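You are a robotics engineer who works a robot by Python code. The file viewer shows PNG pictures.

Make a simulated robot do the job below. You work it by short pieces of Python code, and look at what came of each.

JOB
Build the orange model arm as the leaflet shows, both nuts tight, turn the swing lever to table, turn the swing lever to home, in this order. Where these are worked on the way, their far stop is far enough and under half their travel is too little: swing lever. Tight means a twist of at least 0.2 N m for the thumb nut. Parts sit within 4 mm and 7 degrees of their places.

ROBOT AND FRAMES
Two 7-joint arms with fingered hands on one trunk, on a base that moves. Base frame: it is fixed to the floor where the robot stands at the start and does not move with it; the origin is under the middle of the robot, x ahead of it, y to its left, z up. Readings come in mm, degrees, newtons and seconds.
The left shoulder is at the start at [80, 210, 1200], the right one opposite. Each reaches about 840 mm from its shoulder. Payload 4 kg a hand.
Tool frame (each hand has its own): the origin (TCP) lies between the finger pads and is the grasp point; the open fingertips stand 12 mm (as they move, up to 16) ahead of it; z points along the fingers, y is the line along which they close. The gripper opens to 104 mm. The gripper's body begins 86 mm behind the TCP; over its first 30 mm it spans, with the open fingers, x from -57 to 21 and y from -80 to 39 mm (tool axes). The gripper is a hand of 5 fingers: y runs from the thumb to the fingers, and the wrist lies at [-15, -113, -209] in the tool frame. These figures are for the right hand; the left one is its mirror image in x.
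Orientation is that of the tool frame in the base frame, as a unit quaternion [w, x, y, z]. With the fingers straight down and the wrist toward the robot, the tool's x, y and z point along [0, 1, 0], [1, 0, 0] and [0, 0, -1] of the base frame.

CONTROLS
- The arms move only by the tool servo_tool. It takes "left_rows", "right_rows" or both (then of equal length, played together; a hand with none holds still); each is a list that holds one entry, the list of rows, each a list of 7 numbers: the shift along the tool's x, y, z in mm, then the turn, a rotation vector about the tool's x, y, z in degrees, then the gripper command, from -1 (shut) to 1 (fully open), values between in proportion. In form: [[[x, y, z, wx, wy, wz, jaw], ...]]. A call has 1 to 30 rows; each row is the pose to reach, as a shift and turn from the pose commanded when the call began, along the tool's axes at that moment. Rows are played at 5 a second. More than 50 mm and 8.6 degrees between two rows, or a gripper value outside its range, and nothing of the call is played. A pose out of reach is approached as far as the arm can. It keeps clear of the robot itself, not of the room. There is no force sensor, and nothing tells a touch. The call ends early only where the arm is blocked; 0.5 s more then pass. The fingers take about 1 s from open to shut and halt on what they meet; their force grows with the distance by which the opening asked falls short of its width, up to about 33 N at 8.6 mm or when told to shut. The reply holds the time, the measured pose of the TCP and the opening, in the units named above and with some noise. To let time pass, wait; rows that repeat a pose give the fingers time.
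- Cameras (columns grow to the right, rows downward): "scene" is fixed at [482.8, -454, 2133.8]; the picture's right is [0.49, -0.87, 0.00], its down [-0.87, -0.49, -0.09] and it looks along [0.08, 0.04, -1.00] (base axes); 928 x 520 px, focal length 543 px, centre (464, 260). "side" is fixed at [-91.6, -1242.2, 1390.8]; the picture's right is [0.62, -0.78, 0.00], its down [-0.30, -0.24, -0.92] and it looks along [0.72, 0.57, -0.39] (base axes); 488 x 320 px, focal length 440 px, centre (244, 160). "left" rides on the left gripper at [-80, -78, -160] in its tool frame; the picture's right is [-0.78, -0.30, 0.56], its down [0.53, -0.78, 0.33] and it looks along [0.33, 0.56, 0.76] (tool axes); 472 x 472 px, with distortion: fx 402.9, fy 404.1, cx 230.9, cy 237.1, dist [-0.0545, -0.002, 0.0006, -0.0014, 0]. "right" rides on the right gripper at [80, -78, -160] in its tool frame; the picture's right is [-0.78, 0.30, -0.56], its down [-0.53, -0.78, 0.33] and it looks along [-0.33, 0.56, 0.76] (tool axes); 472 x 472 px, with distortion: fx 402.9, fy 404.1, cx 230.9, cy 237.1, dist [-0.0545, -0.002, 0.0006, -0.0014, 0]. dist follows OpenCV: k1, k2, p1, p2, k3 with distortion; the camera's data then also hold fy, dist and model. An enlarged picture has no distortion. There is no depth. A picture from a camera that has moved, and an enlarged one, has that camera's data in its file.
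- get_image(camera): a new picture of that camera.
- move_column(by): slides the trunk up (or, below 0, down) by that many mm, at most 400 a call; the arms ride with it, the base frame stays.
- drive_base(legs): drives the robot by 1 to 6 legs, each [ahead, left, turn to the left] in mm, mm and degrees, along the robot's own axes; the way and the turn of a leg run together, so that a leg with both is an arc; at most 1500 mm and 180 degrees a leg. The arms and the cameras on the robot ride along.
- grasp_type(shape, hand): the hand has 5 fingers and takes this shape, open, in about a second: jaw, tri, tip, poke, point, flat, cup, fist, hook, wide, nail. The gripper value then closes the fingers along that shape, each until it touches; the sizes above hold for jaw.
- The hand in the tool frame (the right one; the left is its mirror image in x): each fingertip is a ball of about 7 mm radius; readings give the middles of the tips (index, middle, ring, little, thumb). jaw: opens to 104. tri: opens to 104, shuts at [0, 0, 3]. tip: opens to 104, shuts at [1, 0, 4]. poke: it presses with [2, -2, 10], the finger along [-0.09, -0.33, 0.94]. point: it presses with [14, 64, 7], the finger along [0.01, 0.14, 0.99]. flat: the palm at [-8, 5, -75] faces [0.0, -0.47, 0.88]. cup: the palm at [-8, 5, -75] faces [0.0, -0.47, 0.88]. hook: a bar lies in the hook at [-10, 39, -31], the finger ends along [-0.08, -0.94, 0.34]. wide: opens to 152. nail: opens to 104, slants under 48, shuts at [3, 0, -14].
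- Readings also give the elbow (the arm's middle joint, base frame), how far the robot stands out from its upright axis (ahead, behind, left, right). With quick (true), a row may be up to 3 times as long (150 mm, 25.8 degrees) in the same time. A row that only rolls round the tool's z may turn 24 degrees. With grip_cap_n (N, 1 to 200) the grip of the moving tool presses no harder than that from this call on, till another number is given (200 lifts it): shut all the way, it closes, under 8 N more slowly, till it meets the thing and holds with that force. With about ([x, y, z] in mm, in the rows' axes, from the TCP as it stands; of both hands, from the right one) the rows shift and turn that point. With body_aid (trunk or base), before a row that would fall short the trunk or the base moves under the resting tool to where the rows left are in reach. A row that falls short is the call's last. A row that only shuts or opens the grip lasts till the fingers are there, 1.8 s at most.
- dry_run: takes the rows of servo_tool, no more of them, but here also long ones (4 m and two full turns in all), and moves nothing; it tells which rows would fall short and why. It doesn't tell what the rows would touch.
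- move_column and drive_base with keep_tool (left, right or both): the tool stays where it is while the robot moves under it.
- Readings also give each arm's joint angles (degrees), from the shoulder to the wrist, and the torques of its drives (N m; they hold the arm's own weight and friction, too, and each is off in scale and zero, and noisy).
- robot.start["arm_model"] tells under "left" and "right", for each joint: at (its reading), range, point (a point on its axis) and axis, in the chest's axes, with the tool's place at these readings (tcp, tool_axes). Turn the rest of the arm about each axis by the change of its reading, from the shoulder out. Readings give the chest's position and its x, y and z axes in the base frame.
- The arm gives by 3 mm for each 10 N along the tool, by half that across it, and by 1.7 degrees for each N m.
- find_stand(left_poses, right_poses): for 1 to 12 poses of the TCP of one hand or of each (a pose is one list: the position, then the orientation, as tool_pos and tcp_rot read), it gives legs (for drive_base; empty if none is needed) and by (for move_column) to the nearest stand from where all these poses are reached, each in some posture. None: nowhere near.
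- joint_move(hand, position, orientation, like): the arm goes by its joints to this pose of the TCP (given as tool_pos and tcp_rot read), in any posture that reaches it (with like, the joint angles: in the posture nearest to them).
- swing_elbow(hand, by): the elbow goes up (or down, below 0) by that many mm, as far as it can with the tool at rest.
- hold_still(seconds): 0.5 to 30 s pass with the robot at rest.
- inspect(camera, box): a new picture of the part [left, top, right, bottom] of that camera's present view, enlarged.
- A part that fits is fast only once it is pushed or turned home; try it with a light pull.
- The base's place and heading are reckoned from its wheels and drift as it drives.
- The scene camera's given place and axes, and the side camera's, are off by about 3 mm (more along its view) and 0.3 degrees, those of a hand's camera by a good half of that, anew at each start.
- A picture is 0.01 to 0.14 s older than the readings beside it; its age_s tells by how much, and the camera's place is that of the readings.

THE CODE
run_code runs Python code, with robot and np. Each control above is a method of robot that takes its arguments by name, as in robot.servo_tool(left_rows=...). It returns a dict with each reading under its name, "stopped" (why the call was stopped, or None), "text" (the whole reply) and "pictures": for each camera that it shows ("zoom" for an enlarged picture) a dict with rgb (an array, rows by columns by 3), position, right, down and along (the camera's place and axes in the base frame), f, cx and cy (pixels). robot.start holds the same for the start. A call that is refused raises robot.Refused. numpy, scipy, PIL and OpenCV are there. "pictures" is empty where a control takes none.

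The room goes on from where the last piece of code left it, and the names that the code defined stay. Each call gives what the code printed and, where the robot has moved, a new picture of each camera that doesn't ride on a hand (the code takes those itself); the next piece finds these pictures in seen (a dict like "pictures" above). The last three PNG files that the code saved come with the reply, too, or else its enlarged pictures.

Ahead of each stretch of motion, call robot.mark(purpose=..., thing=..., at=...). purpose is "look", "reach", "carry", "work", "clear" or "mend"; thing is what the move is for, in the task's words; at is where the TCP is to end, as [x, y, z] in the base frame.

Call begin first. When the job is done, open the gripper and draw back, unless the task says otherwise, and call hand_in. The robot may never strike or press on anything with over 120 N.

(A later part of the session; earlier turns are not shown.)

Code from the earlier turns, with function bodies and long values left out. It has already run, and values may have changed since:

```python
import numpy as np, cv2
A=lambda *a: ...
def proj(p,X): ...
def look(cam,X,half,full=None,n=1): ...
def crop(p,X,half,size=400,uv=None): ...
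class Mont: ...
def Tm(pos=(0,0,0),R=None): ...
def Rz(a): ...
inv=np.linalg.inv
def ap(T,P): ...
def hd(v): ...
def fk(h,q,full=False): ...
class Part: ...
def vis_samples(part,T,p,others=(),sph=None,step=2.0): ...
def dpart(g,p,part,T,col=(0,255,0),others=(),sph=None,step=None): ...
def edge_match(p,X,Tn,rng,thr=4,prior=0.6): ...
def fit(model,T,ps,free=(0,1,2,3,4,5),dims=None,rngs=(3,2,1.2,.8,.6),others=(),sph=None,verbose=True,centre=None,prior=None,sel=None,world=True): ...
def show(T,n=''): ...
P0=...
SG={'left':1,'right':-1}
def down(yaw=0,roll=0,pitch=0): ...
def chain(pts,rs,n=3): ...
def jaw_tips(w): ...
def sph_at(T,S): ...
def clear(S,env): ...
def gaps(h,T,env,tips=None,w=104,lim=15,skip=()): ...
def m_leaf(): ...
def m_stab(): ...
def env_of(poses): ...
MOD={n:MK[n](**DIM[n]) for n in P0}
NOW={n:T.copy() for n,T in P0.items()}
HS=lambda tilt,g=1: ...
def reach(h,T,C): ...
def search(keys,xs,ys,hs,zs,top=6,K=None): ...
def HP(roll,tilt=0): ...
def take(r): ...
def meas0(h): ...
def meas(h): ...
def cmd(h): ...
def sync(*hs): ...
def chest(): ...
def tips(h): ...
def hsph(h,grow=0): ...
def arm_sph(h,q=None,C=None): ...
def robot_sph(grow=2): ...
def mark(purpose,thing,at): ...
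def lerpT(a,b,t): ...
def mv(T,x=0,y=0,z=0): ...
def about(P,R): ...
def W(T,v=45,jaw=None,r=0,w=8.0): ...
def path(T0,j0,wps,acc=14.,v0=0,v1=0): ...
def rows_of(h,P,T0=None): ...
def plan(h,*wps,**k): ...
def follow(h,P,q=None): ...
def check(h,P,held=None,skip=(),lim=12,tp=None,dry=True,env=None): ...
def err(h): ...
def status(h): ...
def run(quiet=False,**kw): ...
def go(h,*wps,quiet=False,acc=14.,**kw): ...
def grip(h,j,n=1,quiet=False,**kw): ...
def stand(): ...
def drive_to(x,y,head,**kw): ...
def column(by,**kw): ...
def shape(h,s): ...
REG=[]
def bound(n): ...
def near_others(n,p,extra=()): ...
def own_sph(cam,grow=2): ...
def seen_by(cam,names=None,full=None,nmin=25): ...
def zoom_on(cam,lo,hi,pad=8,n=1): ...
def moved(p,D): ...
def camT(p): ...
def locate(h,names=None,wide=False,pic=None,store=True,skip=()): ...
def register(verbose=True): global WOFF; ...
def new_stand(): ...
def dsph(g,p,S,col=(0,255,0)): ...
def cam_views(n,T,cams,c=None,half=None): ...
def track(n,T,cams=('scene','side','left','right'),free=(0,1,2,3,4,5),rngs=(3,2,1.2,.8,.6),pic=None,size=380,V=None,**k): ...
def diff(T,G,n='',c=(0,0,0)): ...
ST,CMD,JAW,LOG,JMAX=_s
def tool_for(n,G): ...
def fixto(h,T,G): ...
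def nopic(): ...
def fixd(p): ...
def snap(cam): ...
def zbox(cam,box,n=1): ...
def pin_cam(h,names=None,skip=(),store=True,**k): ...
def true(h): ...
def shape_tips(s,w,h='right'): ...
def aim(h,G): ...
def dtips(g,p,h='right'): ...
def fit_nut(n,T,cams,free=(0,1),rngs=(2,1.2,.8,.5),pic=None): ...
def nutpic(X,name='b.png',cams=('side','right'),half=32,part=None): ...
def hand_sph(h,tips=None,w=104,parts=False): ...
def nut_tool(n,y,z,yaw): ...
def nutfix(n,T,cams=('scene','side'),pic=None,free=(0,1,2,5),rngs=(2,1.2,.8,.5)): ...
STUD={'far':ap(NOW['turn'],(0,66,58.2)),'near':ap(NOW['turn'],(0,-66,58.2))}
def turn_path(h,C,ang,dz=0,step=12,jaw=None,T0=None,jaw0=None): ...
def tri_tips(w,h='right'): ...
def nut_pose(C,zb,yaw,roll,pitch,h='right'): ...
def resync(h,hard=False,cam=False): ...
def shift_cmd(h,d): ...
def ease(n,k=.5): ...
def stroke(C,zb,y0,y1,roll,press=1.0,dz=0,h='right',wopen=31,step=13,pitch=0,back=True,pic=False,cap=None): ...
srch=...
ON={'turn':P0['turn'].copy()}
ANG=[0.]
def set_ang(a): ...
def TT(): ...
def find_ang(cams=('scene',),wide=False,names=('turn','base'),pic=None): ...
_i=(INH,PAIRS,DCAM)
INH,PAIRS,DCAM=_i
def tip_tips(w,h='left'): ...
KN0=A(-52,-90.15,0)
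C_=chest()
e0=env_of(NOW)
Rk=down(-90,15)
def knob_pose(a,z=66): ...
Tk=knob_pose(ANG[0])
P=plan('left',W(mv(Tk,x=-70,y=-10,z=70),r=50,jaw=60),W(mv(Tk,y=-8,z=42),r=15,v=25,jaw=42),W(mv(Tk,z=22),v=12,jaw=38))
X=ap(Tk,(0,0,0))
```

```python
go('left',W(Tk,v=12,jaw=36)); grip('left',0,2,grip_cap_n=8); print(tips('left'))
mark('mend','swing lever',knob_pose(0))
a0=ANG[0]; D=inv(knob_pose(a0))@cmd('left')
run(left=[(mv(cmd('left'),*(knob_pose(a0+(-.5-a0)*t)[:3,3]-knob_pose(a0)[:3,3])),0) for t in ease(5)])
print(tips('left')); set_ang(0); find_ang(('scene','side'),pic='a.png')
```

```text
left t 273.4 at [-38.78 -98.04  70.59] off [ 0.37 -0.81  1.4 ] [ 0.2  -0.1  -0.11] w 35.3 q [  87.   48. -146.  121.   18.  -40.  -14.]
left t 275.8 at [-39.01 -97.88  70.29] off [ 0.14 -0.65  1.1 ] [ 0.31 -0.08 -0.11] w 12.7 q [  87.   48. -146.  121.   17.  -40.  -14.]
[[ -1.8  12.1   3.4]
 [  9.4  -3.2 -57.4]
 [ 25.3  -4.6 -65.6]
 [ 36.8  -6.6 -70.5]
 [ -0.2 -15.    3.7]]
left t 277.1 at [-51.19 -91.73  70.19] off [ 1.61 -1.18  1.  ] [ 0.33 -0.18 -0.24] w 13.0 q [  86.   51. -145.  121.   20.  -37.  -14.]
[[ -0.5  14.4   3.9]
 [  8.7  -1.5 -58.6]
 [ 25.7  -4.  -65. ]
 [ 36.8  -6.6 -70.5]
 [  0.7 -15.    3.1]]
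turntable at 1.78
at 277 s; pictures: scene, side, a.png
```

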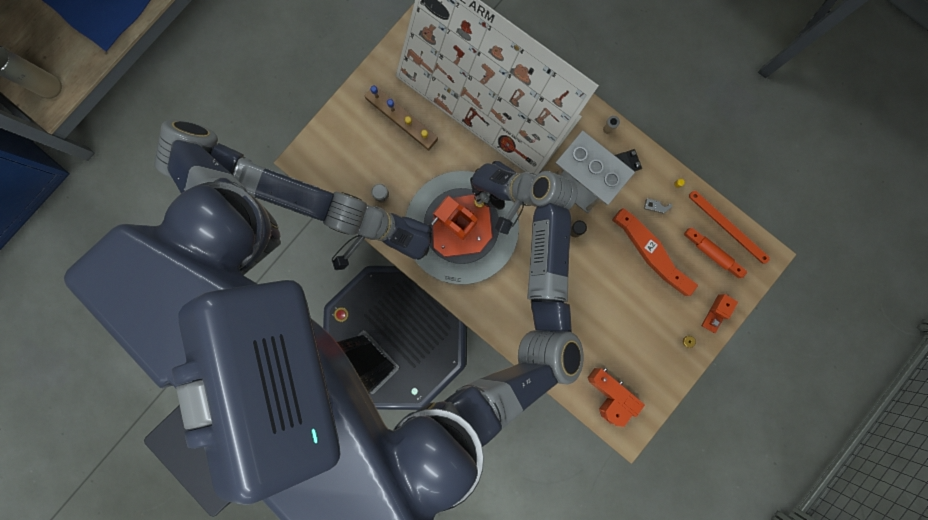

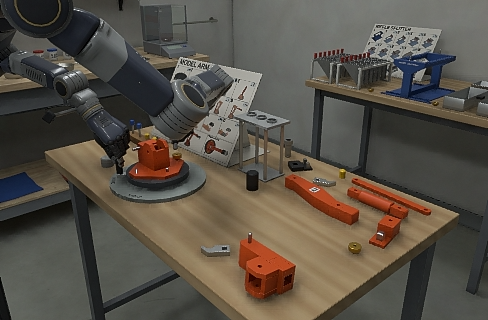

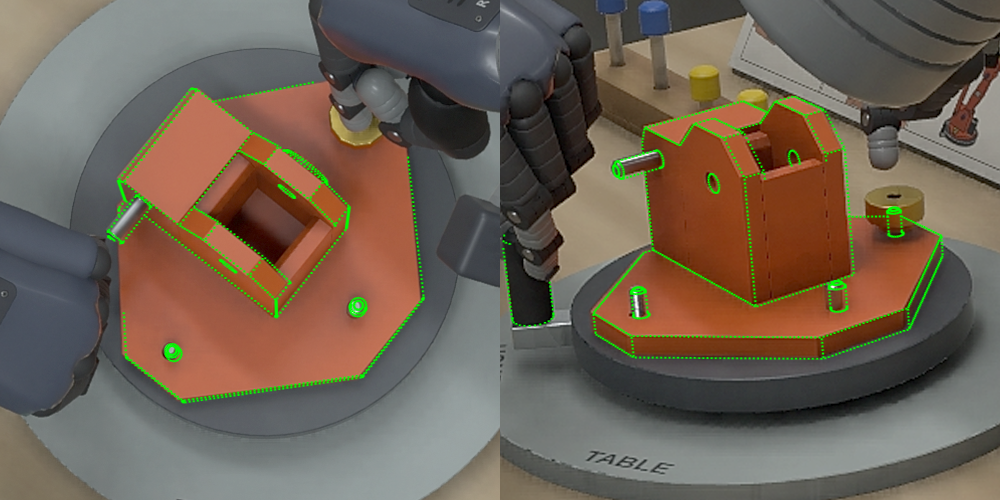

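```python
run(left=[(mv(cmd('left'),*(knob_pose(-.5-2.6*t)[:3,3]-knob_pose(-.5)[:3,3])),0) for t in ease(3)])
find_ang(('scene','side'))
pin_cam('right',skip=('nut1',)); resync('right',cam=True); take(robot.hold_still(seconds=.5)); print(tips('right'),err('right'))
C=ap(NOW['turn'],(0,66,0)); T=nutfix('nut1',Tm((C[0],C[1],50),Rz(-73)),cams=('side','scene'),pic='a.png')
X=ap(true('right'),tips('right')[0]); print(X)
M=Mont([crop(look(c,X,22),X,20,400) for c in('scene','side','right')],3,'b.png',lambda g,p:dtips(g,p),.6)
```

```text
left t 277.9 at [-52.78 -90.79  70.69] off [ 4.07 -2.73  1.5 ] [ 0.25 -0.4  -0.38] w 12.9 q [  86.   52. -145.  121.   22.  -36.  -15.]
turntable at 1.07
right sees ['base', 'gcap', 'blue2', 'blue1', 'turn', 'yel1', 'yel2', 'jawR', 'foot'] n 1591 med 0.19 in 0.75 delta [-0.29  0.85 -0.26 -0.11  0.14  0.1 ] sd [0.14 0.1  0.21 0.08 0.07 0.04]
  used [-0.23  0.39 -0.05 -0.02  0.06  0.08] hand shift [-0.15  0.56 -0.17]
[[  2.4   0.1   3.2]
 [ -8.   -4.3 -46.5]
 [-25.1  -6.3 -55.2]
 [-37.7  -7.9 -62.3]
 [  6.2  -2.7 -40.9]] (array([ 0.9 , -1.28,  0.74]), array([ 0.08, -0.01,  0.02]))
nut1 ['side', 'scene'] fit: n [146, 61] med 0.15 in 0.81 moved [ 1.39 -0.18 -0.15 -0.87] sd [0.17 0.12 0.13 3.01] 
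 pos [ 0.06 65.9  49.85] ypr [-73.87   0.     0.  ]
[ 1.7  61.81 87.91]
at 278 s; pictures: scene, side, a.png, b.png
```

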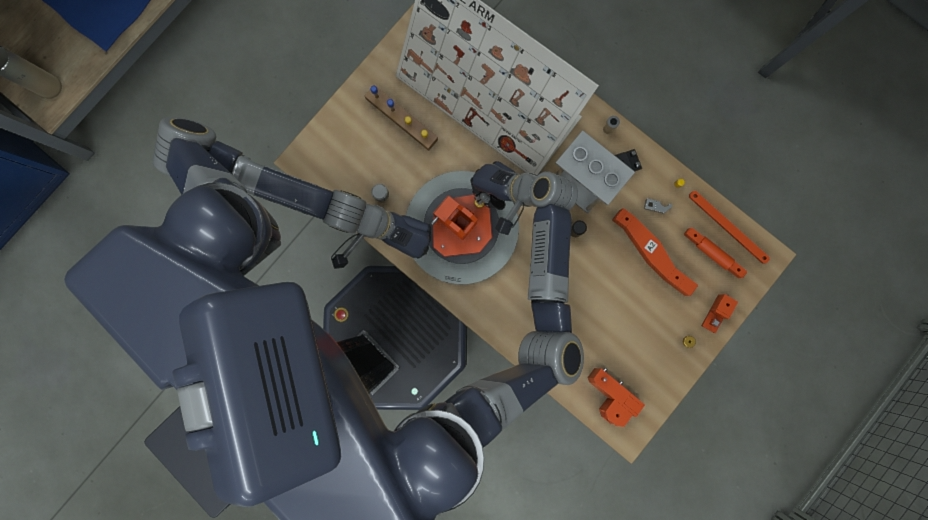

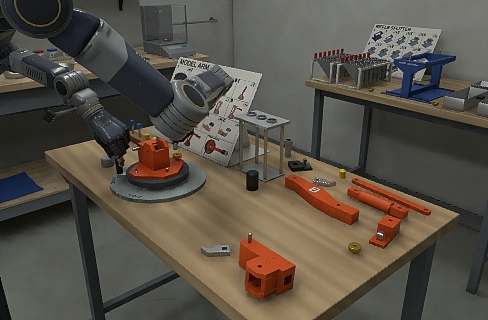

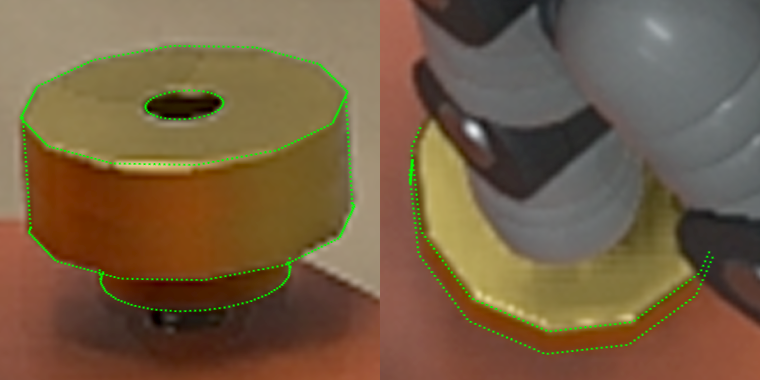

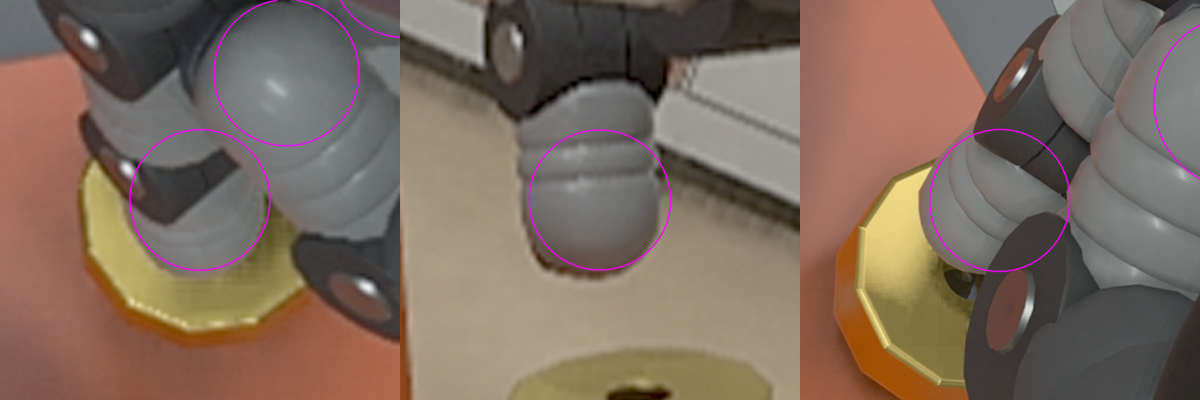

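```python
set_ang(0); ON['base']=track('base',Tm(R=Rz(1))@ON['base'],('scene','side'),free=(0,1,5),rngs=(1.5,.8,.6)); set_ang(0); show(ON['base'])
TIPC=A(2.4,.1,3.2)+A(.6,0,0); Rp=cmd('right')[:3,:3].copy()
def poke_at(X,R=None): R=Rp if R is None else R; return Tm(np.asarray(X)-R@TIPC,R)
def crank(C,ztop,a0,turns,press=2.,r=8.3,n=12,feed=1.):
    N=int(round(turns*n)); return [(poke_at((C[0]+r*np.cos(np.radians(a0-360*i/n)),C[1]+r*np.sin(np.radians(a0-360*i/n)),ztop+7-press-feed*i/n)),JAW['right']) for i in range(1,N+1)]
C=A(.06,65.9); S0=poke_at((C[0],C[1]-8.3,65+7-2))
mark('work','thumb nut',S0)
P=plan('right',W(mv(S0,z=7),v=10,r=4),W(S0,v=3))+crank(C,65,-90,1.0)
check('right',P,tp=tips('right'),dry=False,skip=('nut1',))
run(right=P,left=[(mv(cmd('left'),*(knob_pose(-1.7)[:3,3]-knob_pose(-3.1)[:3,3])),0)])
print(tips('right')[0])
T=nutfix('nut1',mv(T,z=-.5),cams=('side','scene'),free=(2,5))
M=Mont([crop(look(c,A(0,66,62),25),A(0,66,62),24,400) for c in('scene','side','right')],3,'b.png',lambda g,p:(dtips(g,p),dpart(g,p,MOD['nut1'],T)),.6)
```

```text
base ['scene', 'side'] fit: n [1001, 1088] med 0.16 in 0.79 moved [-0.72 -0.74 -0.92] sd [0.04 0.03 0.05] 
 pos [-0.53 -0.44 36.  ] ypr [0.08 0.   0.  ]
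right 16 rows; margin 41 end q [ 10.  48. -68.  56.  84. -73. -57.] gaps {'turn/tip': (4.7, 15)}
left t 281.8 at [-52.39 -90.34  68.8 ] off [ 2.34 -0.99  1.  ] [ 0.31 -0.08 -0.11] w 13.4 q [  86.   51. -145.  121.   21.  -37.  -14.]
right t 281.8 at [ 0.47 63.88 75.19] off [0.18 2.56 3.87] [ 0.51  0.34 -0.26] w 0.1 q [ 10.  47. -65.  57.  81. -74. -57.]
[ 2.5 -1.5  1.9]
nut1 ['side', 'scene'] fit: n [117, 47] med 0.16 in 0.82 moved [0.64 2.84] sd [0.12 3.24] 
 pos [ 0.06 65.9  49.99] ypr [-71.03   0.     0.  ]
at 282 s; pictures: scene, side, b.png
```

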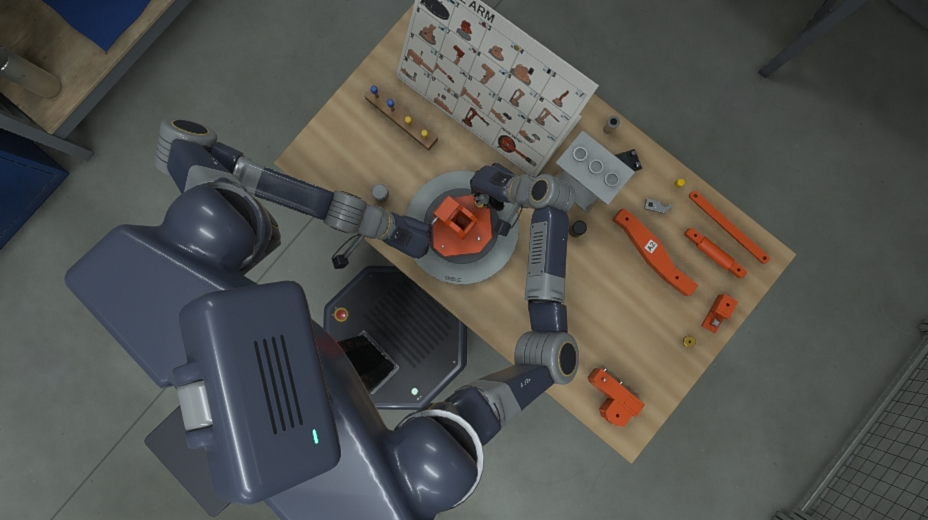

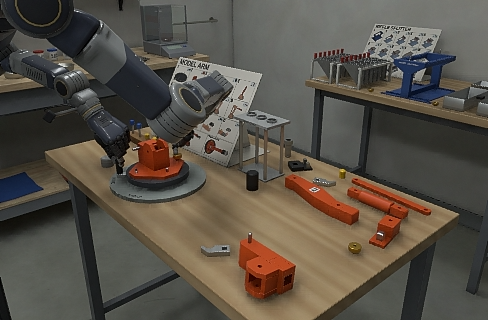

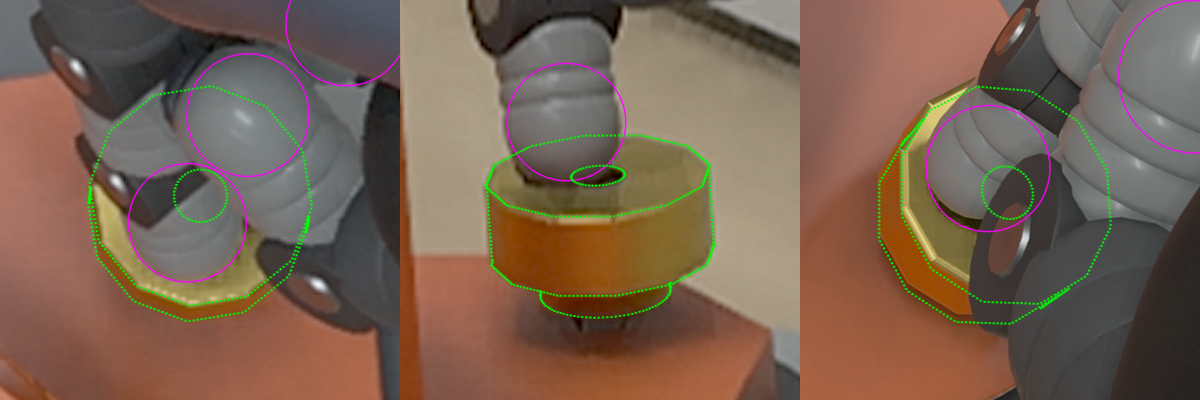

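```python
a=crop(look('side',A(0,66,60),20),A(0,66,60),18,400); a2=crop(look('scene',A(0,66,62),20),A(0,66,62),18,400)
P=[(mv(T_,z=1),j) for T_,j in crank(C,65,-90,45/360,press=3,n=24,feed=0,r=9.5)]
run(right=P); print(tips('right')[0])
T=nutfix('nut1',T@Tm(R=Rz(-15)),cams=('side','scene'),free=(2,5)); T=nutfix('nut1',T@Tm(R=Rz(15)),cams=('side','scene'),free=(2,5))
b=crop(look('side',A(0,66,60),20),A(0,66,60),18,400); b2=crop(look('scene',A(0,66,62),20),A(0,66,62),18,400)
M=Mont([a,b,a2,b2],4,'b.png',gamma=.6)
```

```text
right t 282.9 at [-4.59 63.79 72.19] off [ 1.83  0.88 -0.13] [ 0.31 -0.13 -0.19] w 0.1 q [  9.  48. -65.  56.  81. -74. -56.]
[ 2.9 -4.9  0.5]
nut1 ['side', 'scene'] fit: n [114, 40] med 0.19 in 0.80 moved [  0.13 -13.86] sd [0.13 3.33] 
 pos [ 0.06 65.9  50.12] ypr [-99.88   0.     0.  ]
nut1 ['side', 'scene'] fit: n [117, 39] med 0.19 in 0.74 moved [ -0.05 -10.83] sd [0.15 3.57] 
 pos [ 0.06 65.9  50.07] ypr [-95.71   0.     0.  ]
at 283 s; pictures: scene, side, b.png
```

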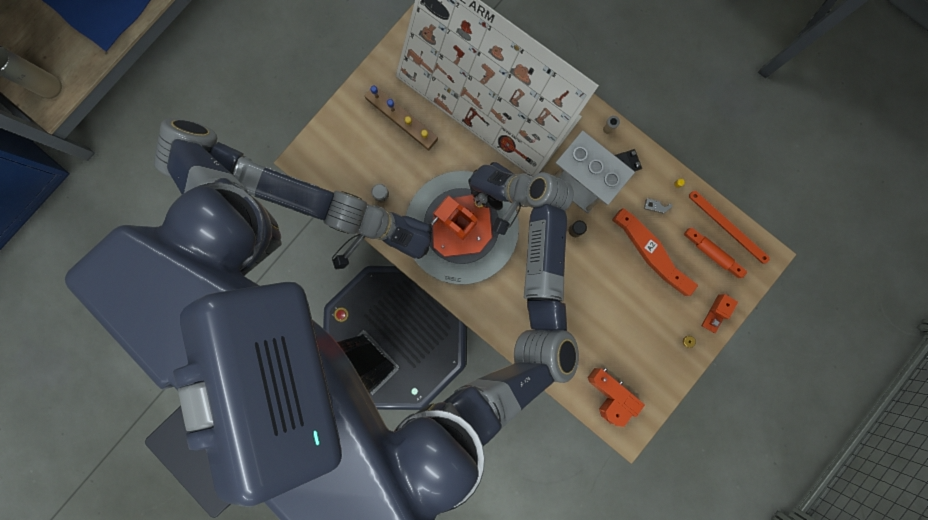

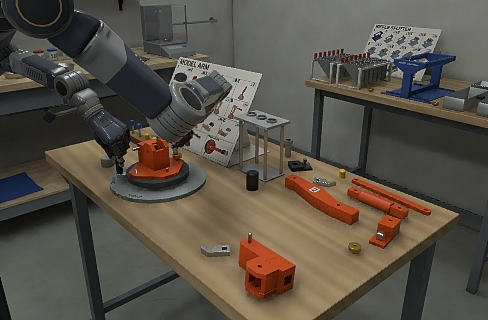

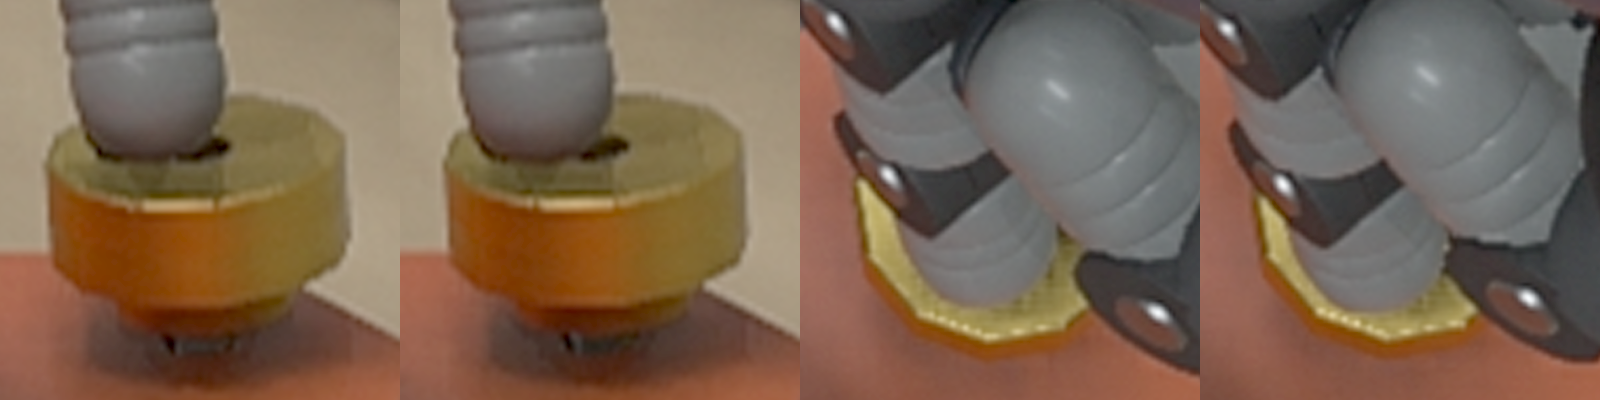

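```python
c0=cmd('right'); T1=mv(nut_pose(STUD['far'],50,110,12,0),y=15,z=66)
mark('work','thumb nut',T1)
go('right',W(mv(c0,z=12),v=8,r=6),W(T1,v=25)); resync('right')
shape('right','tri')
T2=nut_pose(STUD['far'],50,125,10,0)
P=[(T1,50)]+path(T1,50,[W(mv(lerpT(T1,T2,.6),y=-4,z=4),v=15,jaw=32,r=10),W(mv(T2,z=14),v=14,jaw=31)])
check('right',P,tp=lambda j:tri_tips(j),dry=False)
run(right=P); find_ang(); pin_cam('right',skip=('nut1',)); resync('right',cam=True); print(err('right'),tips('right'))
T=nutfix('nut1',T,cams=('side','scene','right'),free=(0,1,2,3,4,5),pic='a.png')
```

```text
right t 284.5 at [ -1.14  80.96 128.59] off [-1.08 -0.94 -1.54] [0.2  0.21 0.17] w 0.1 q [  1.  59. -63.  47.  89. -88. -74.]
right tri 96.1 [[5.9, 54.7, 3.7], [-9.5, 53.5, 3.6], [-25.1, -6.3, -55.2], [-37.2, -8.2, -62.6], [-0.6, -58.2, 2.2]]
right 6 rows; margin 25 end q [ -7.  58. -62.  34.  86. -90. -94.] gaps {'base/f0': (6.3, 5), 'nut1/tip': (2.8, 5)}
right t 288.3 at [-0.96 65.65 78.49] off [-0.76 -1.12  0.34] [-0.06  0.21  0.05] w 30.2 q [ -6.  58. -64.  36.  88. -89. -93.]
turntable at 0.04
right sees ['base', 'turn', 'gcap', 'foot', 'yel1', 'grip', 'motor', 'blue2', 'vial'] n 1603 med 0.15 in 0.87 delta [ 0.04  1.13 -0.19  0.06 -0.04  0.04] sd [0.19 0.11 0.28 0.1  0.09 0.06]
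  used [ 0.09  0.87 -0.15  0.06 -0.02  0.01] hand shift [ 0.09  0.82 -0.2 ]
(array([-0.44, -0.97,  0.24]), array([-0.06,  0.19,  0.04])) [[  8.2  19.1   3.1]
 [ -9.5  21.8   2.8]
 [-25.2  -6.5 -57. ]
 [-36.1  -8.1 -62.7]
 [  0.1 -19.4   2. ]]
nut1 ['side', 'scene', 'right'] fit: n [136, 97, 95] med 0.14 in 0.78 moved [-0.08  0.   -0.17 -0.4  -0.32 -4.57] sd [0.12 0.1  0.11 0.79 0.59 2.14] 
 pos [ 0.02 65.85 49.9 ] ypr [-100.28   -0.35    0.37]
at 288 s; pictures: scene, side, a.png
```

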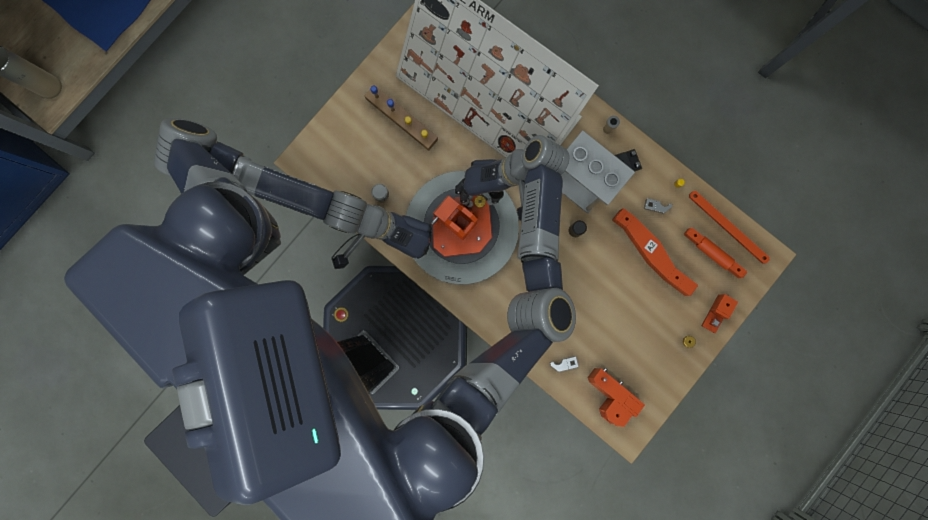

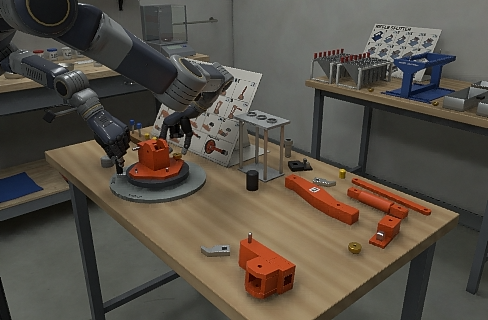

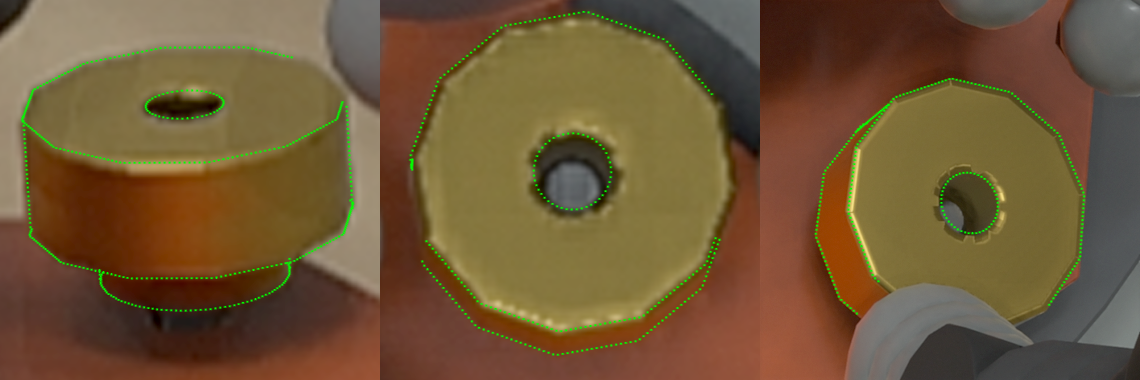

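```python
def cycle(C,zb,y0,y1,roll,press=1.2,wopen=33,step=14,pitch=0,h='right',nclose=3,pose=None):
    pose=pose or nut_pose; n=int(np.ceil(abs(y1-y0)/step*1.2)); Pz=lambda y:pose(C,zb,y,roll,pitch)
    P=[(Pz(y0),0)]*nclose+[(mv(Pz(y0+(y1-y0)*t),z=-press*min(1,t*5+.4)),0) for t in ease(n)]
    P+=[(mv(Pz(y1),z=-press*.5),0),(Pz(y1),wopen),(Pz(y1),wopen)]+[(Pz(y1+(y0-y1)*t),wopen) for t in ease(n-1)]+[(Pz(y0),wopen)]
    return P
CF=A(0,66.3,0)
go('right',W(nut_pose(CF,50,125,10,0),v=8,jaw=33),quiet=True)
for i in range(4):
    run(True,right=cycle(CF,50,125,50,10),quick=True,grip_cap_n=9)
    T=nutfix('nut1',Tm((0,65.9,T[2,3]-.2),T[:3,:3]@Rz(-72)),cams=('side','scene'),pic='a.png',rngs=(1.5,1,.7,.5))
status('right')
```

```text
nut1 ['side', 'scene'] fit: n [145, 116] med 0.17 in 0.74 moved [-0.08 -0.13 -0.06  1.5 ] sd [0.13 0.11 0.11 2.75] 
 pos [-0.08 65.77 49.64] ypr [-170.78    0.25    0.45]
nut1 ['side', 'scene'] fit: n [147, 117] med 0.17 in 0.75 moved [-0.01 -0.08  0.02  0.79] sd [0.15 0.12 0.12 2.94] 
 pos [-0.01 65.82 49.46] ypr [118.    0.5  -0.1]
nut1 ['side', 'scene'] fit: n [145, 118] med 0.19 in 0.72 moved [-0.08 -0.14 -0.01 -3.3 ] sd [0.14 0.12 0.11 3.01] 
 pos [-0.08 65.76 49.25] ypr [42.7   0.06 -0.51]
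nut1 ['side', 'scene'] fit: n [146, 125] med 0.16 in 0.71 moved [ 0.03 -0.13  0.04 -1.42] sd [0.17 0.13 0.12 2.47] 
 pos [ 0.03 65.77 49.09] ypr [-30.72  -0.46  -0.22]
right t 312.5 at [-2.13 67.78 62.65] off [-2.02  0.79 -1.5 ] [-0.08 -0.04  0.07] w 32.4 q [ -7.  59. -69.  33.  93. -87. -95.]
at 312 s; pictures: scene, side, a.png
```

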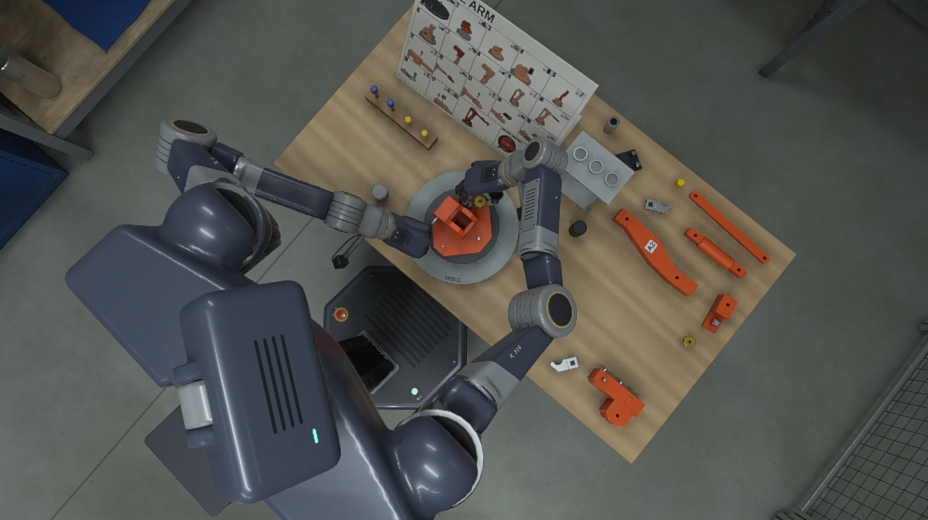

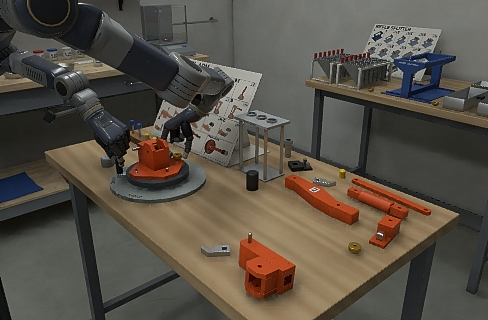

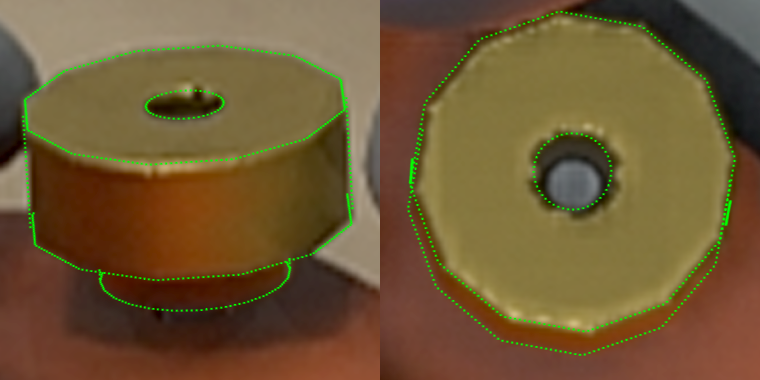

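```python
def fit_quiet(n,T,cams,free=(0,1,2,5)):
    import io,contextlib
    with contextlib.redirect_stdout(io.StringIO()):
        V=cam_views(n,T,cams); T=track(n,T,V=V,free=free,rngs=(1.5,1,.7,.5),prior=(10,10,10,5,5,200))
    return T
for i in range(13):
    z0=T[2,3]; run(True,right=cycle(CF,z0-.1,125,50,10),quick=True)
    T=fit_quiet('nut1',Tm((0,65.8,z0-.2),Rz(hd(T[:3,0])-72)),('side','scene')); print(T[:3,3],round(hd(T[:3,0])),end=' | ')
    if z0-T[2,3]<.03 and T[2,3]<46.6: break
status('right')
M=Mont([crop(look(c,A(0,66,55),22),A(0,66,55),20,400) for c in('side','right')],3,'b.png',gamma=.6)
```

```text
[-0.11 65.88 48.83] -98 | [-0.13 65.85 48.64] -168 | [-0.12 65.92 48.43] 123 | [-0.07 65.81 48.28] 51 | [-0.13 65.88 47.97] -21 | [-0.12 65.9  47.75] -93 | [-0.2  65.86 47.55] -164 | [-0.12 65.93 47.37] 126 | [ 0.   65.84 47.3 ] 55 | [-0.15 65.94 47.01] -15 | [-0.11 65.95 46.84] -81 | [-0.09 65.85 46.66] -155 | [ 0.03 65.84 46.51] 133 | right t 386.3 at [-1.14 66.23 60.55] off [-1.03 -0.76 -0.16] [-0.22 -0.   -0.16] w 32.3 q [ -6.  64. -89.  33. 112. -81. -96.]
at 386 s; pictures: scene, side, b.png
```

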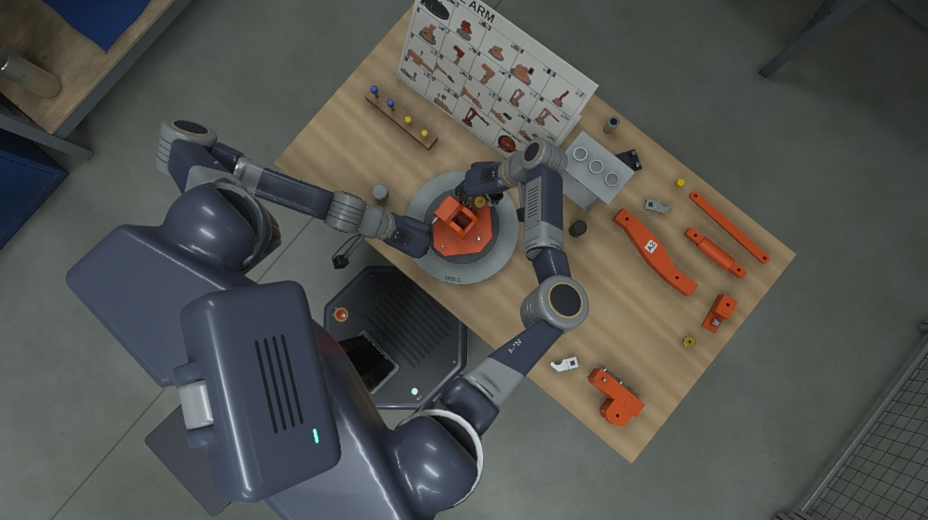

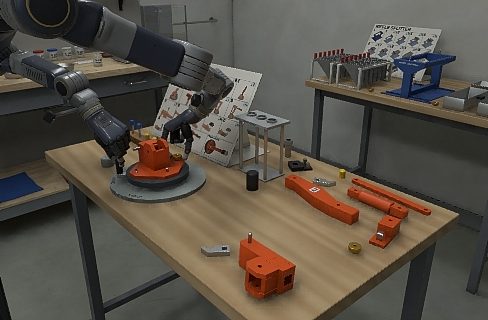

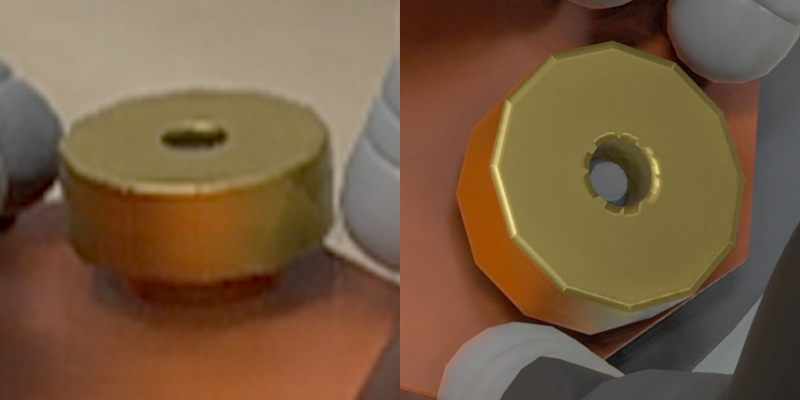

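```python
def jac(h):
    T_,P_,Z_=fk(h,ST[h+'_joint angles'],True); C=chest(); P_=ap(C,P_); Z_=Z_@C[:3,:3].T; X=ap(C,T_[:3,3])
    return np.array([np.r_[np.cross(z,(X-p)/1000),z] for p,z in zip(P_,Z_)])
TQ=[]
def stroke2(C,zb,y0,y1,roll,cap,h='right',pose=None,step=14,wopen=33,back=True,press=1.2):
    P=cycle(C,zb,y0,y1,roll,h=h,pose=pose,step=step,wopen=wopen,press=press); k=3+int(np.ceil(abs(y1-y0)/step*1.2))
    run(True,**{h:P[:k]},quick=True,grip_cap_n=cap); tq=A(ST[h+'_joint torques']); d,a=err(h); TQ.append((tq,jac(h),a,tips(h)[[0,1,4]]))
    print('tq',tq,'off',d,a,'tips',tips(h)[[0,1,4],:2].ravel(),'q',A(ST[h+'_joint angles']).round())
    if back: run(True,**{h:P[k:]},quick=True)
    return P[k:]
for i in range(4):
    z0=T[2,3]; a0=hd(T[:3,0]); stroke2(CF,z0-.1,125,50,10,10)
    T=fit_quiet('nut1',Tm((0,65.8,z0-.15),Rz(a0-72)),('side','scene')); print('   nut',T[:3,3],round(hd(T[:3,0])-a0))
    if z0-T[2,3]<.03 and T[2,3]<46.2: break
M=Mont([crop(look(c,A(0,66,55),22),A(0,66,55),20,400) for c in('side','right')],3,'b.png',gamma=.6)
```

```text
tq [-0.12 10.82  4.33  2.14 -0.13  0.24  0.01] off [-1.43 -1.11  1.19] [-0.    0.03  0.01] tips [  8.9  13.7  -9.4  16.4  -0.2 -18.7] q [  24.   64. -112.   80.   68.  -28.   13.]
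   nut [ 0.02 65.91 46.3 ] -71
tq [-0.92 10.81  4.32  2.04 -0.15 -0.01  0.11] off [-1.01  0.49  0.9 ] [-0.02  0.4   0.09] tips [  9.2  16.1  -8.6  16.3  -2.3 -17.1] q [  22.   68. -116.   80.   71.  -24.   14.]
   nut [ 0.02 65.88 46.14] -71
tq [ 1.08 13.55  4.63 -0.82 -0.41  0.09  0.1 ] off [-2.28 -3.19  1.17] [-0.13  0.35  0.61] tips [  8.9  12.2  -9.4  17.5  -2.5 -17.9] q [  19.   73. -121.   81.   74.  -19.   18.]
   nut [ 0.01 65.89 46.02] -76
tq [ 0.59 12.66  3.68 -0.47 -0.48 -0.48  0.16] off [-1.7  -1.87  1.39] [0.35 0.34 0.64] tips [  9.3  11.9  -8.5  16.5   0.1 -18.4] q [  18.   74. -123.   81.   74.  -18.   21.]
   nut [ 0.02 65.89 46.01] -62
at 412 s; pictures: scene, side, b.png
```

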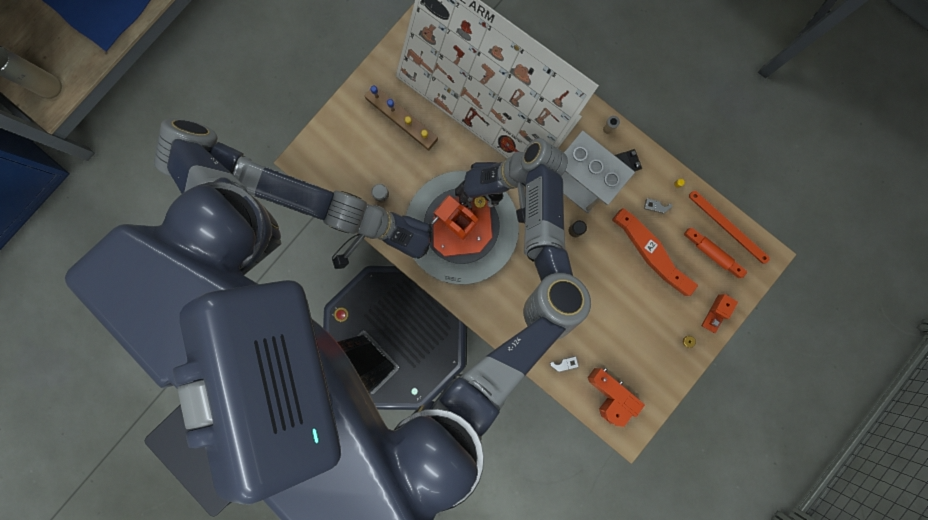

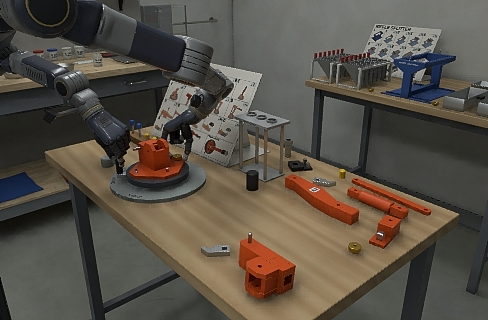

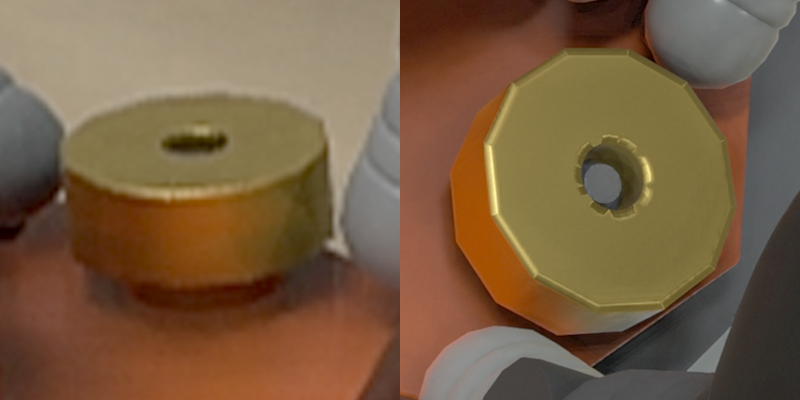

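```python
a0=hd(T[:3,0]); a_=crop(look('right',A(0,66,55),22),A(0,66,55),20,400)
rest=stroke2(CF,46,125,90,10,20,step=7,back=False,press=.5)
for k in range(len(TQ)):
    tq,J_,a,tp=TQ[k]; w=np.linalg.lstsq(np.vstack([J_/A(.4,.4,.3,.3,.08,.08,.04)[:,None]]),(tq-TQ[0][0])/A(.4,.4,.3,.3,.08,.08,.04),rcond=None)[0]; print(k,w,a)
T=fit_quiet('nut1',Tm((0,65.8,46),Rz(a0-8)),('side','scene')); print('   nut',T[:3,3],round(hd(T[:3,0])-a0))
M=Mont([a_]+[crop(look(c,A(0,66,55),22),A(0,66,55),20,400) for c in('side','right')],3,'b.png',gamma=.6)
```

```text
tq [-0.4  15.32  5.9   0.12 -0.15  1.61  0.14] off [ 0.21 -5.38 -0.1 ] [-0.13  0.1   0.71] tips [  9.    9.9  -7.3  17.1  -5.  -16.8] q [  13.   64. -101.   58.  113.  -53.  -63.]
0 [0. 0. 0. 0. 0. 0.] [-0.    0.03  0.01]
1 [-3.05  0.79 -0.38 -0.13 -0.87 -0.25] [-0.02  0.4   0.09]
2 [ 0.38  6.9  -0.85 -0.68 -0.31  0.08] [-0.13  0.35  0.61]
3 [-1.19  3.44 -2.13  0.21 -1.08 -0.8 ] [0.35 0.34 0.64]
4 [-5.57 12.96  0.5  -1.66 -0.93  0.81] [-0.13  0.1   0.71]
   nut [ 0.14 65.97 46.03] -4
at 415 s; pictures: scene, side, b.png
```

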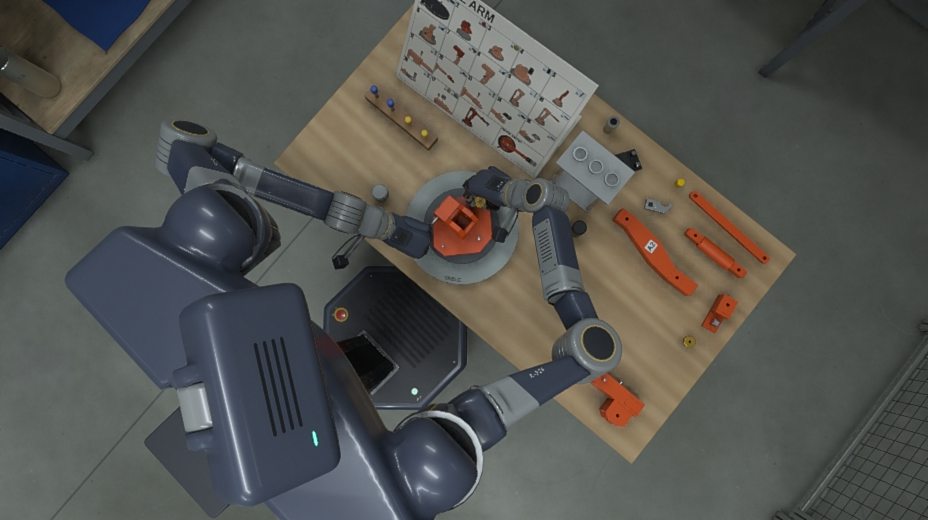

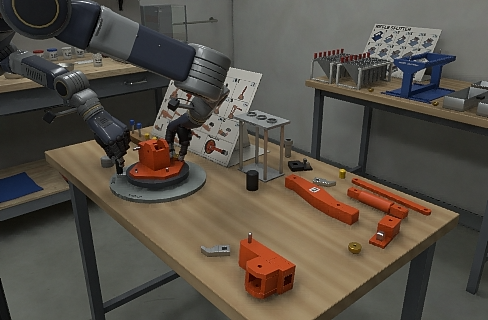

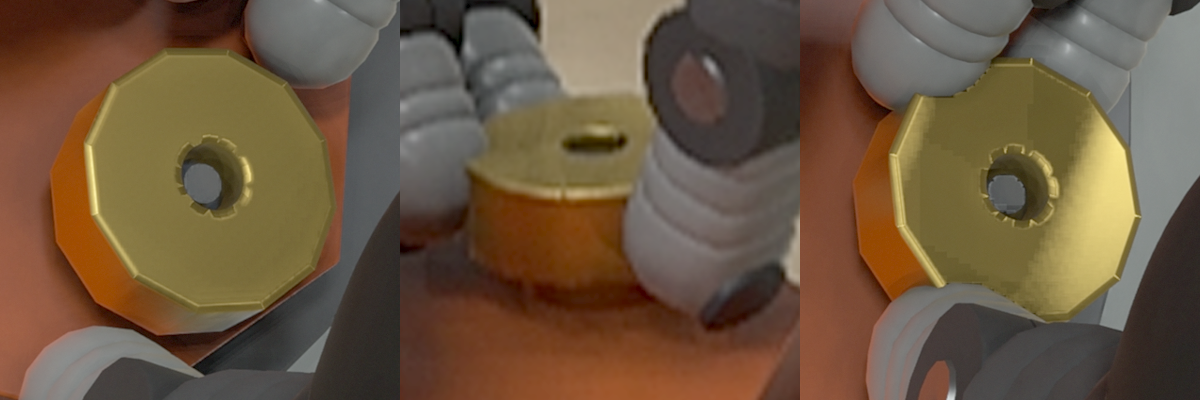

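```python
def avg_read(h,n=3):
    q=[];a=[];d=[]
    for i in range(n):
        take(robot.hold_still(seconds=.5)); q.append(A(ST[h+'_joint torques'])); e_=err(h); d.append(e_[0]); a.append(e_[1])
    return np.array(q),np.array(d),np.array(a)
q1,d1_,a1=avg_read('right',2); pin_cam('right',skip=('nut1',),store=False); Tl=true('right'); X1=ap(Tl,(0,0,0))
grip('right',34,3,quiet=True)
q2,d2_,a2=avg_read('right',2); pin_cam('right',skip=('nut1',),store=False); Tu=true('right')
print(q1,q2,d1_,d2_,a1,a2,sep='\n'); diff(Tl,Tu,'loaded-unloaded')
J_=jac('right'); s_=A(.3,.3,.2,.2,.05,.05,.03); dq=q1.mean(0)-q2.mean(0); w=np.linalg.lstsq(J_/s_[:,None],dq/s_,rcond=None)[0]; print('wrench',w,'res',dq-J_@w, 'sd',np.sqrt(np.diag(np.linalg.inv((J_/s_[:,None]).T@(J_/s_[:,None])))))
T=fit_quiet('nut1',T,('side','scene')); show(T); nopic()
```

```text
right sees ['base', 'gcap', 'blue2', 'blue1', 'yel1', 'yel2', 'turn', 'A2', 'foot'] n 1533 med 0.19 in 0.75 delta [ 0.85 -0.26 -0.03  0.2  -0.1  -0.28] sd [0.18 0.09 0.2  0.09 0.06 0.04]
  used [ 0.81 -0.26 -0.11  0.07 -0.07 -0.24] hand shift [ 0.75 -0.73  0.  ]
right sees ['base', 'gcap', 'blue2', 'blue1', 'yel1', 'yel2', 'turn', 'A2', 'foot'] n 1421 med 0.19 in 0.75 delta [-0.15 -0.02  1.2   0.27 -0.08 -0.11] sd [0.19 0.1  0.23 0.09 0.06 0.04]
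  used [-0.24 -0.07  0.95  0.11 -0.01 -0.11] hand shift [-0.25 -0.31  0.96]
[[-0.28 15.33  6.41 -0.47 -0.12  1.67  0.09]
 [ 0.02 15.22  6.22 -0.04 -0.15  1.59  0.13]]
[[ 0.05 12.93  4.27  1.77  0.09 -0.57  0.05]
 [-0.01 12.99  3.86  1.49 -0.05 -0.74  0.1 ]]
[[-0.13 -5.74 -0.4 ]
 [-0.28 -5.47 -1.4 ]]
[[-2.95 -0.76 -0.2 ]
 [-3.48 -0.66  0.  ]]
[[-0.02  0.12  0.82]
 [-0.02  0.12  0.82]]
[[-0.04  0.26 -0.12]
 [-0.04  0.26 -0.12]]
loaded-unloaded off [ 4.2  -5.23 -2.36] turn [-0.02 -0.2   0.81]
wrench [-6.12  9.93 -2.47 -0.47 -0.34  0.  ] res [-0.02  0.1  -0.08  0.    0.01  0.   -0.  ] sd [0.93 1.36 0.82 0.31 0.17 0.2 ]
 pos [ 0.34 66.04 46.08] ypr [-154.98    0.      0.  ]
at 418 s; pictures: scene, side, n.png
```

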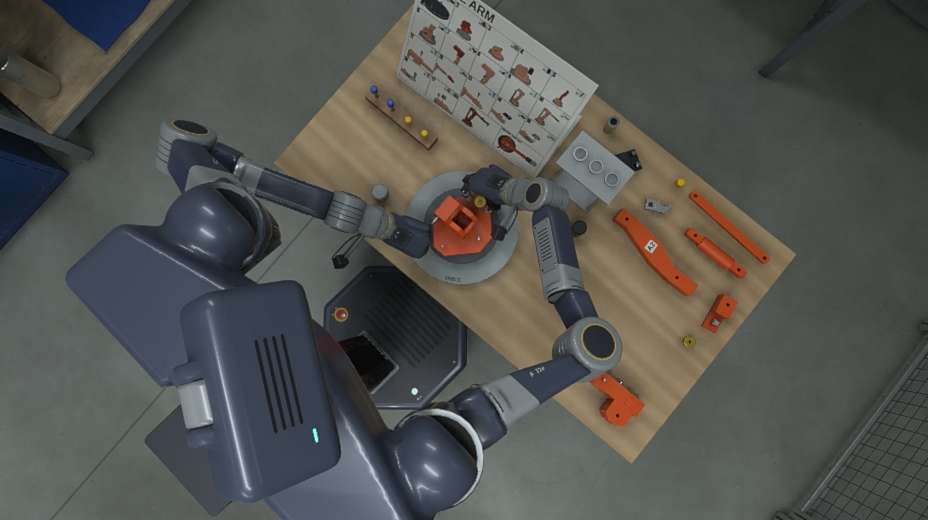

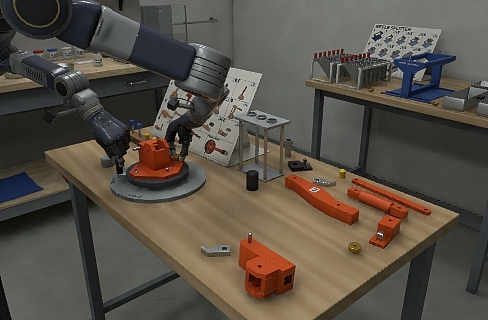

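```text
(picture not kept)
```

```python
ON['nut1']=Tm((0,66,46),Rz(hd(T[:3,0]))); find_ang(); e=env_of(NOW); C_=chest()
for shp in('tri','tip'):
  for roll,pitch in([(-15,0),(-20,0),(-20,-4),(-20,4),(-25,0),(20,-4)] if shp=='tri' else [(-30,0),(-40,0),(-50,0),(30,0),(45,0),(55,0)]):
    ys=np.arange(-30,211,5)-(180 if roll>0 else 0); g=[]; m_=[]
    for y in ys:
        S,tag=hand_sph('right',tri_tips(32) if shp=='tri' else tip_tips(34,'right'),parts=True); T_=nut_pose(STUD['near'],46,y,roll,pitch); d=clear(sph_at(T_,S),{k:e[k] for k in('base','turn','table','foot')})
        g.append(min(np.where(tag=='tip',v+3,v).min() for v in d.values())); m_.append(reach('right',T_,C_)[0])
    ok=(np.array(g)>2); ok2=ok&(np.array(m_)>8); T_=nut_pose(STUD['near'],0,0,roll,pitch)
    print(shp,roll,pitch,'free',ys[ok].min() if ok.any() else None,ys[ok].max() if ok.any() else None,ok.sum(),'reach',ys[ok2].min() if ok2.any() else None,ys[ok2].max() if ok2.any() else None,ok2.sum(),'tip z',ap(T_,tri_tips(20))[[0,1,4],2])
nopic()
```

```text
turntable at -1.93
tri -15 0 free 80 145 14 reach 80 145 14 tip z [ 8.01 12.58 11.01]
tri -20 0 free 75 150 14 reach 75 150 14 tip z [ 7.32 13.29 10.97]
tri -20 -4 free 135 155 5 reach 135 155 5 tip z [ 6.22 12.22 12.17]
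tri -20 4 free 75 145 15 reach 75 145 15 tip z [ 8.41 14.35  9.77]
tri -25 0 free 95 150 12 reach 95 150 12 tip z [ 6.65 13.97 10.93]
tri 20 -4 free -150 -50 19 reach -150 -50 13 tip z [12.04  6.48 12.37]
tip -30 0 free 50 155 19 reach 50 155 19 tip z [ 6.   14.63 10.88]
tip -40 0 free 40 155 17 reach 40 155 17 tip z [ 4.83 15.85 10.79]
tip -50 0 free 35 160 17 reach 35 160 17 tip z [ 3.83 16.91 10.69]
tip 30 0 free -120 -30 19 reach -90 -30 13 tip z [14.5   6.23 11.18]
tip 45 0 free -130 -25 18 reach -80 -25 12 tip z [16.33  4.52 11.17]
tip 55 0 free -130 -25 14 reach -80 -25 12 tip z [17.33  3.6  11.13]
at 418 s; pictures: n.png
```

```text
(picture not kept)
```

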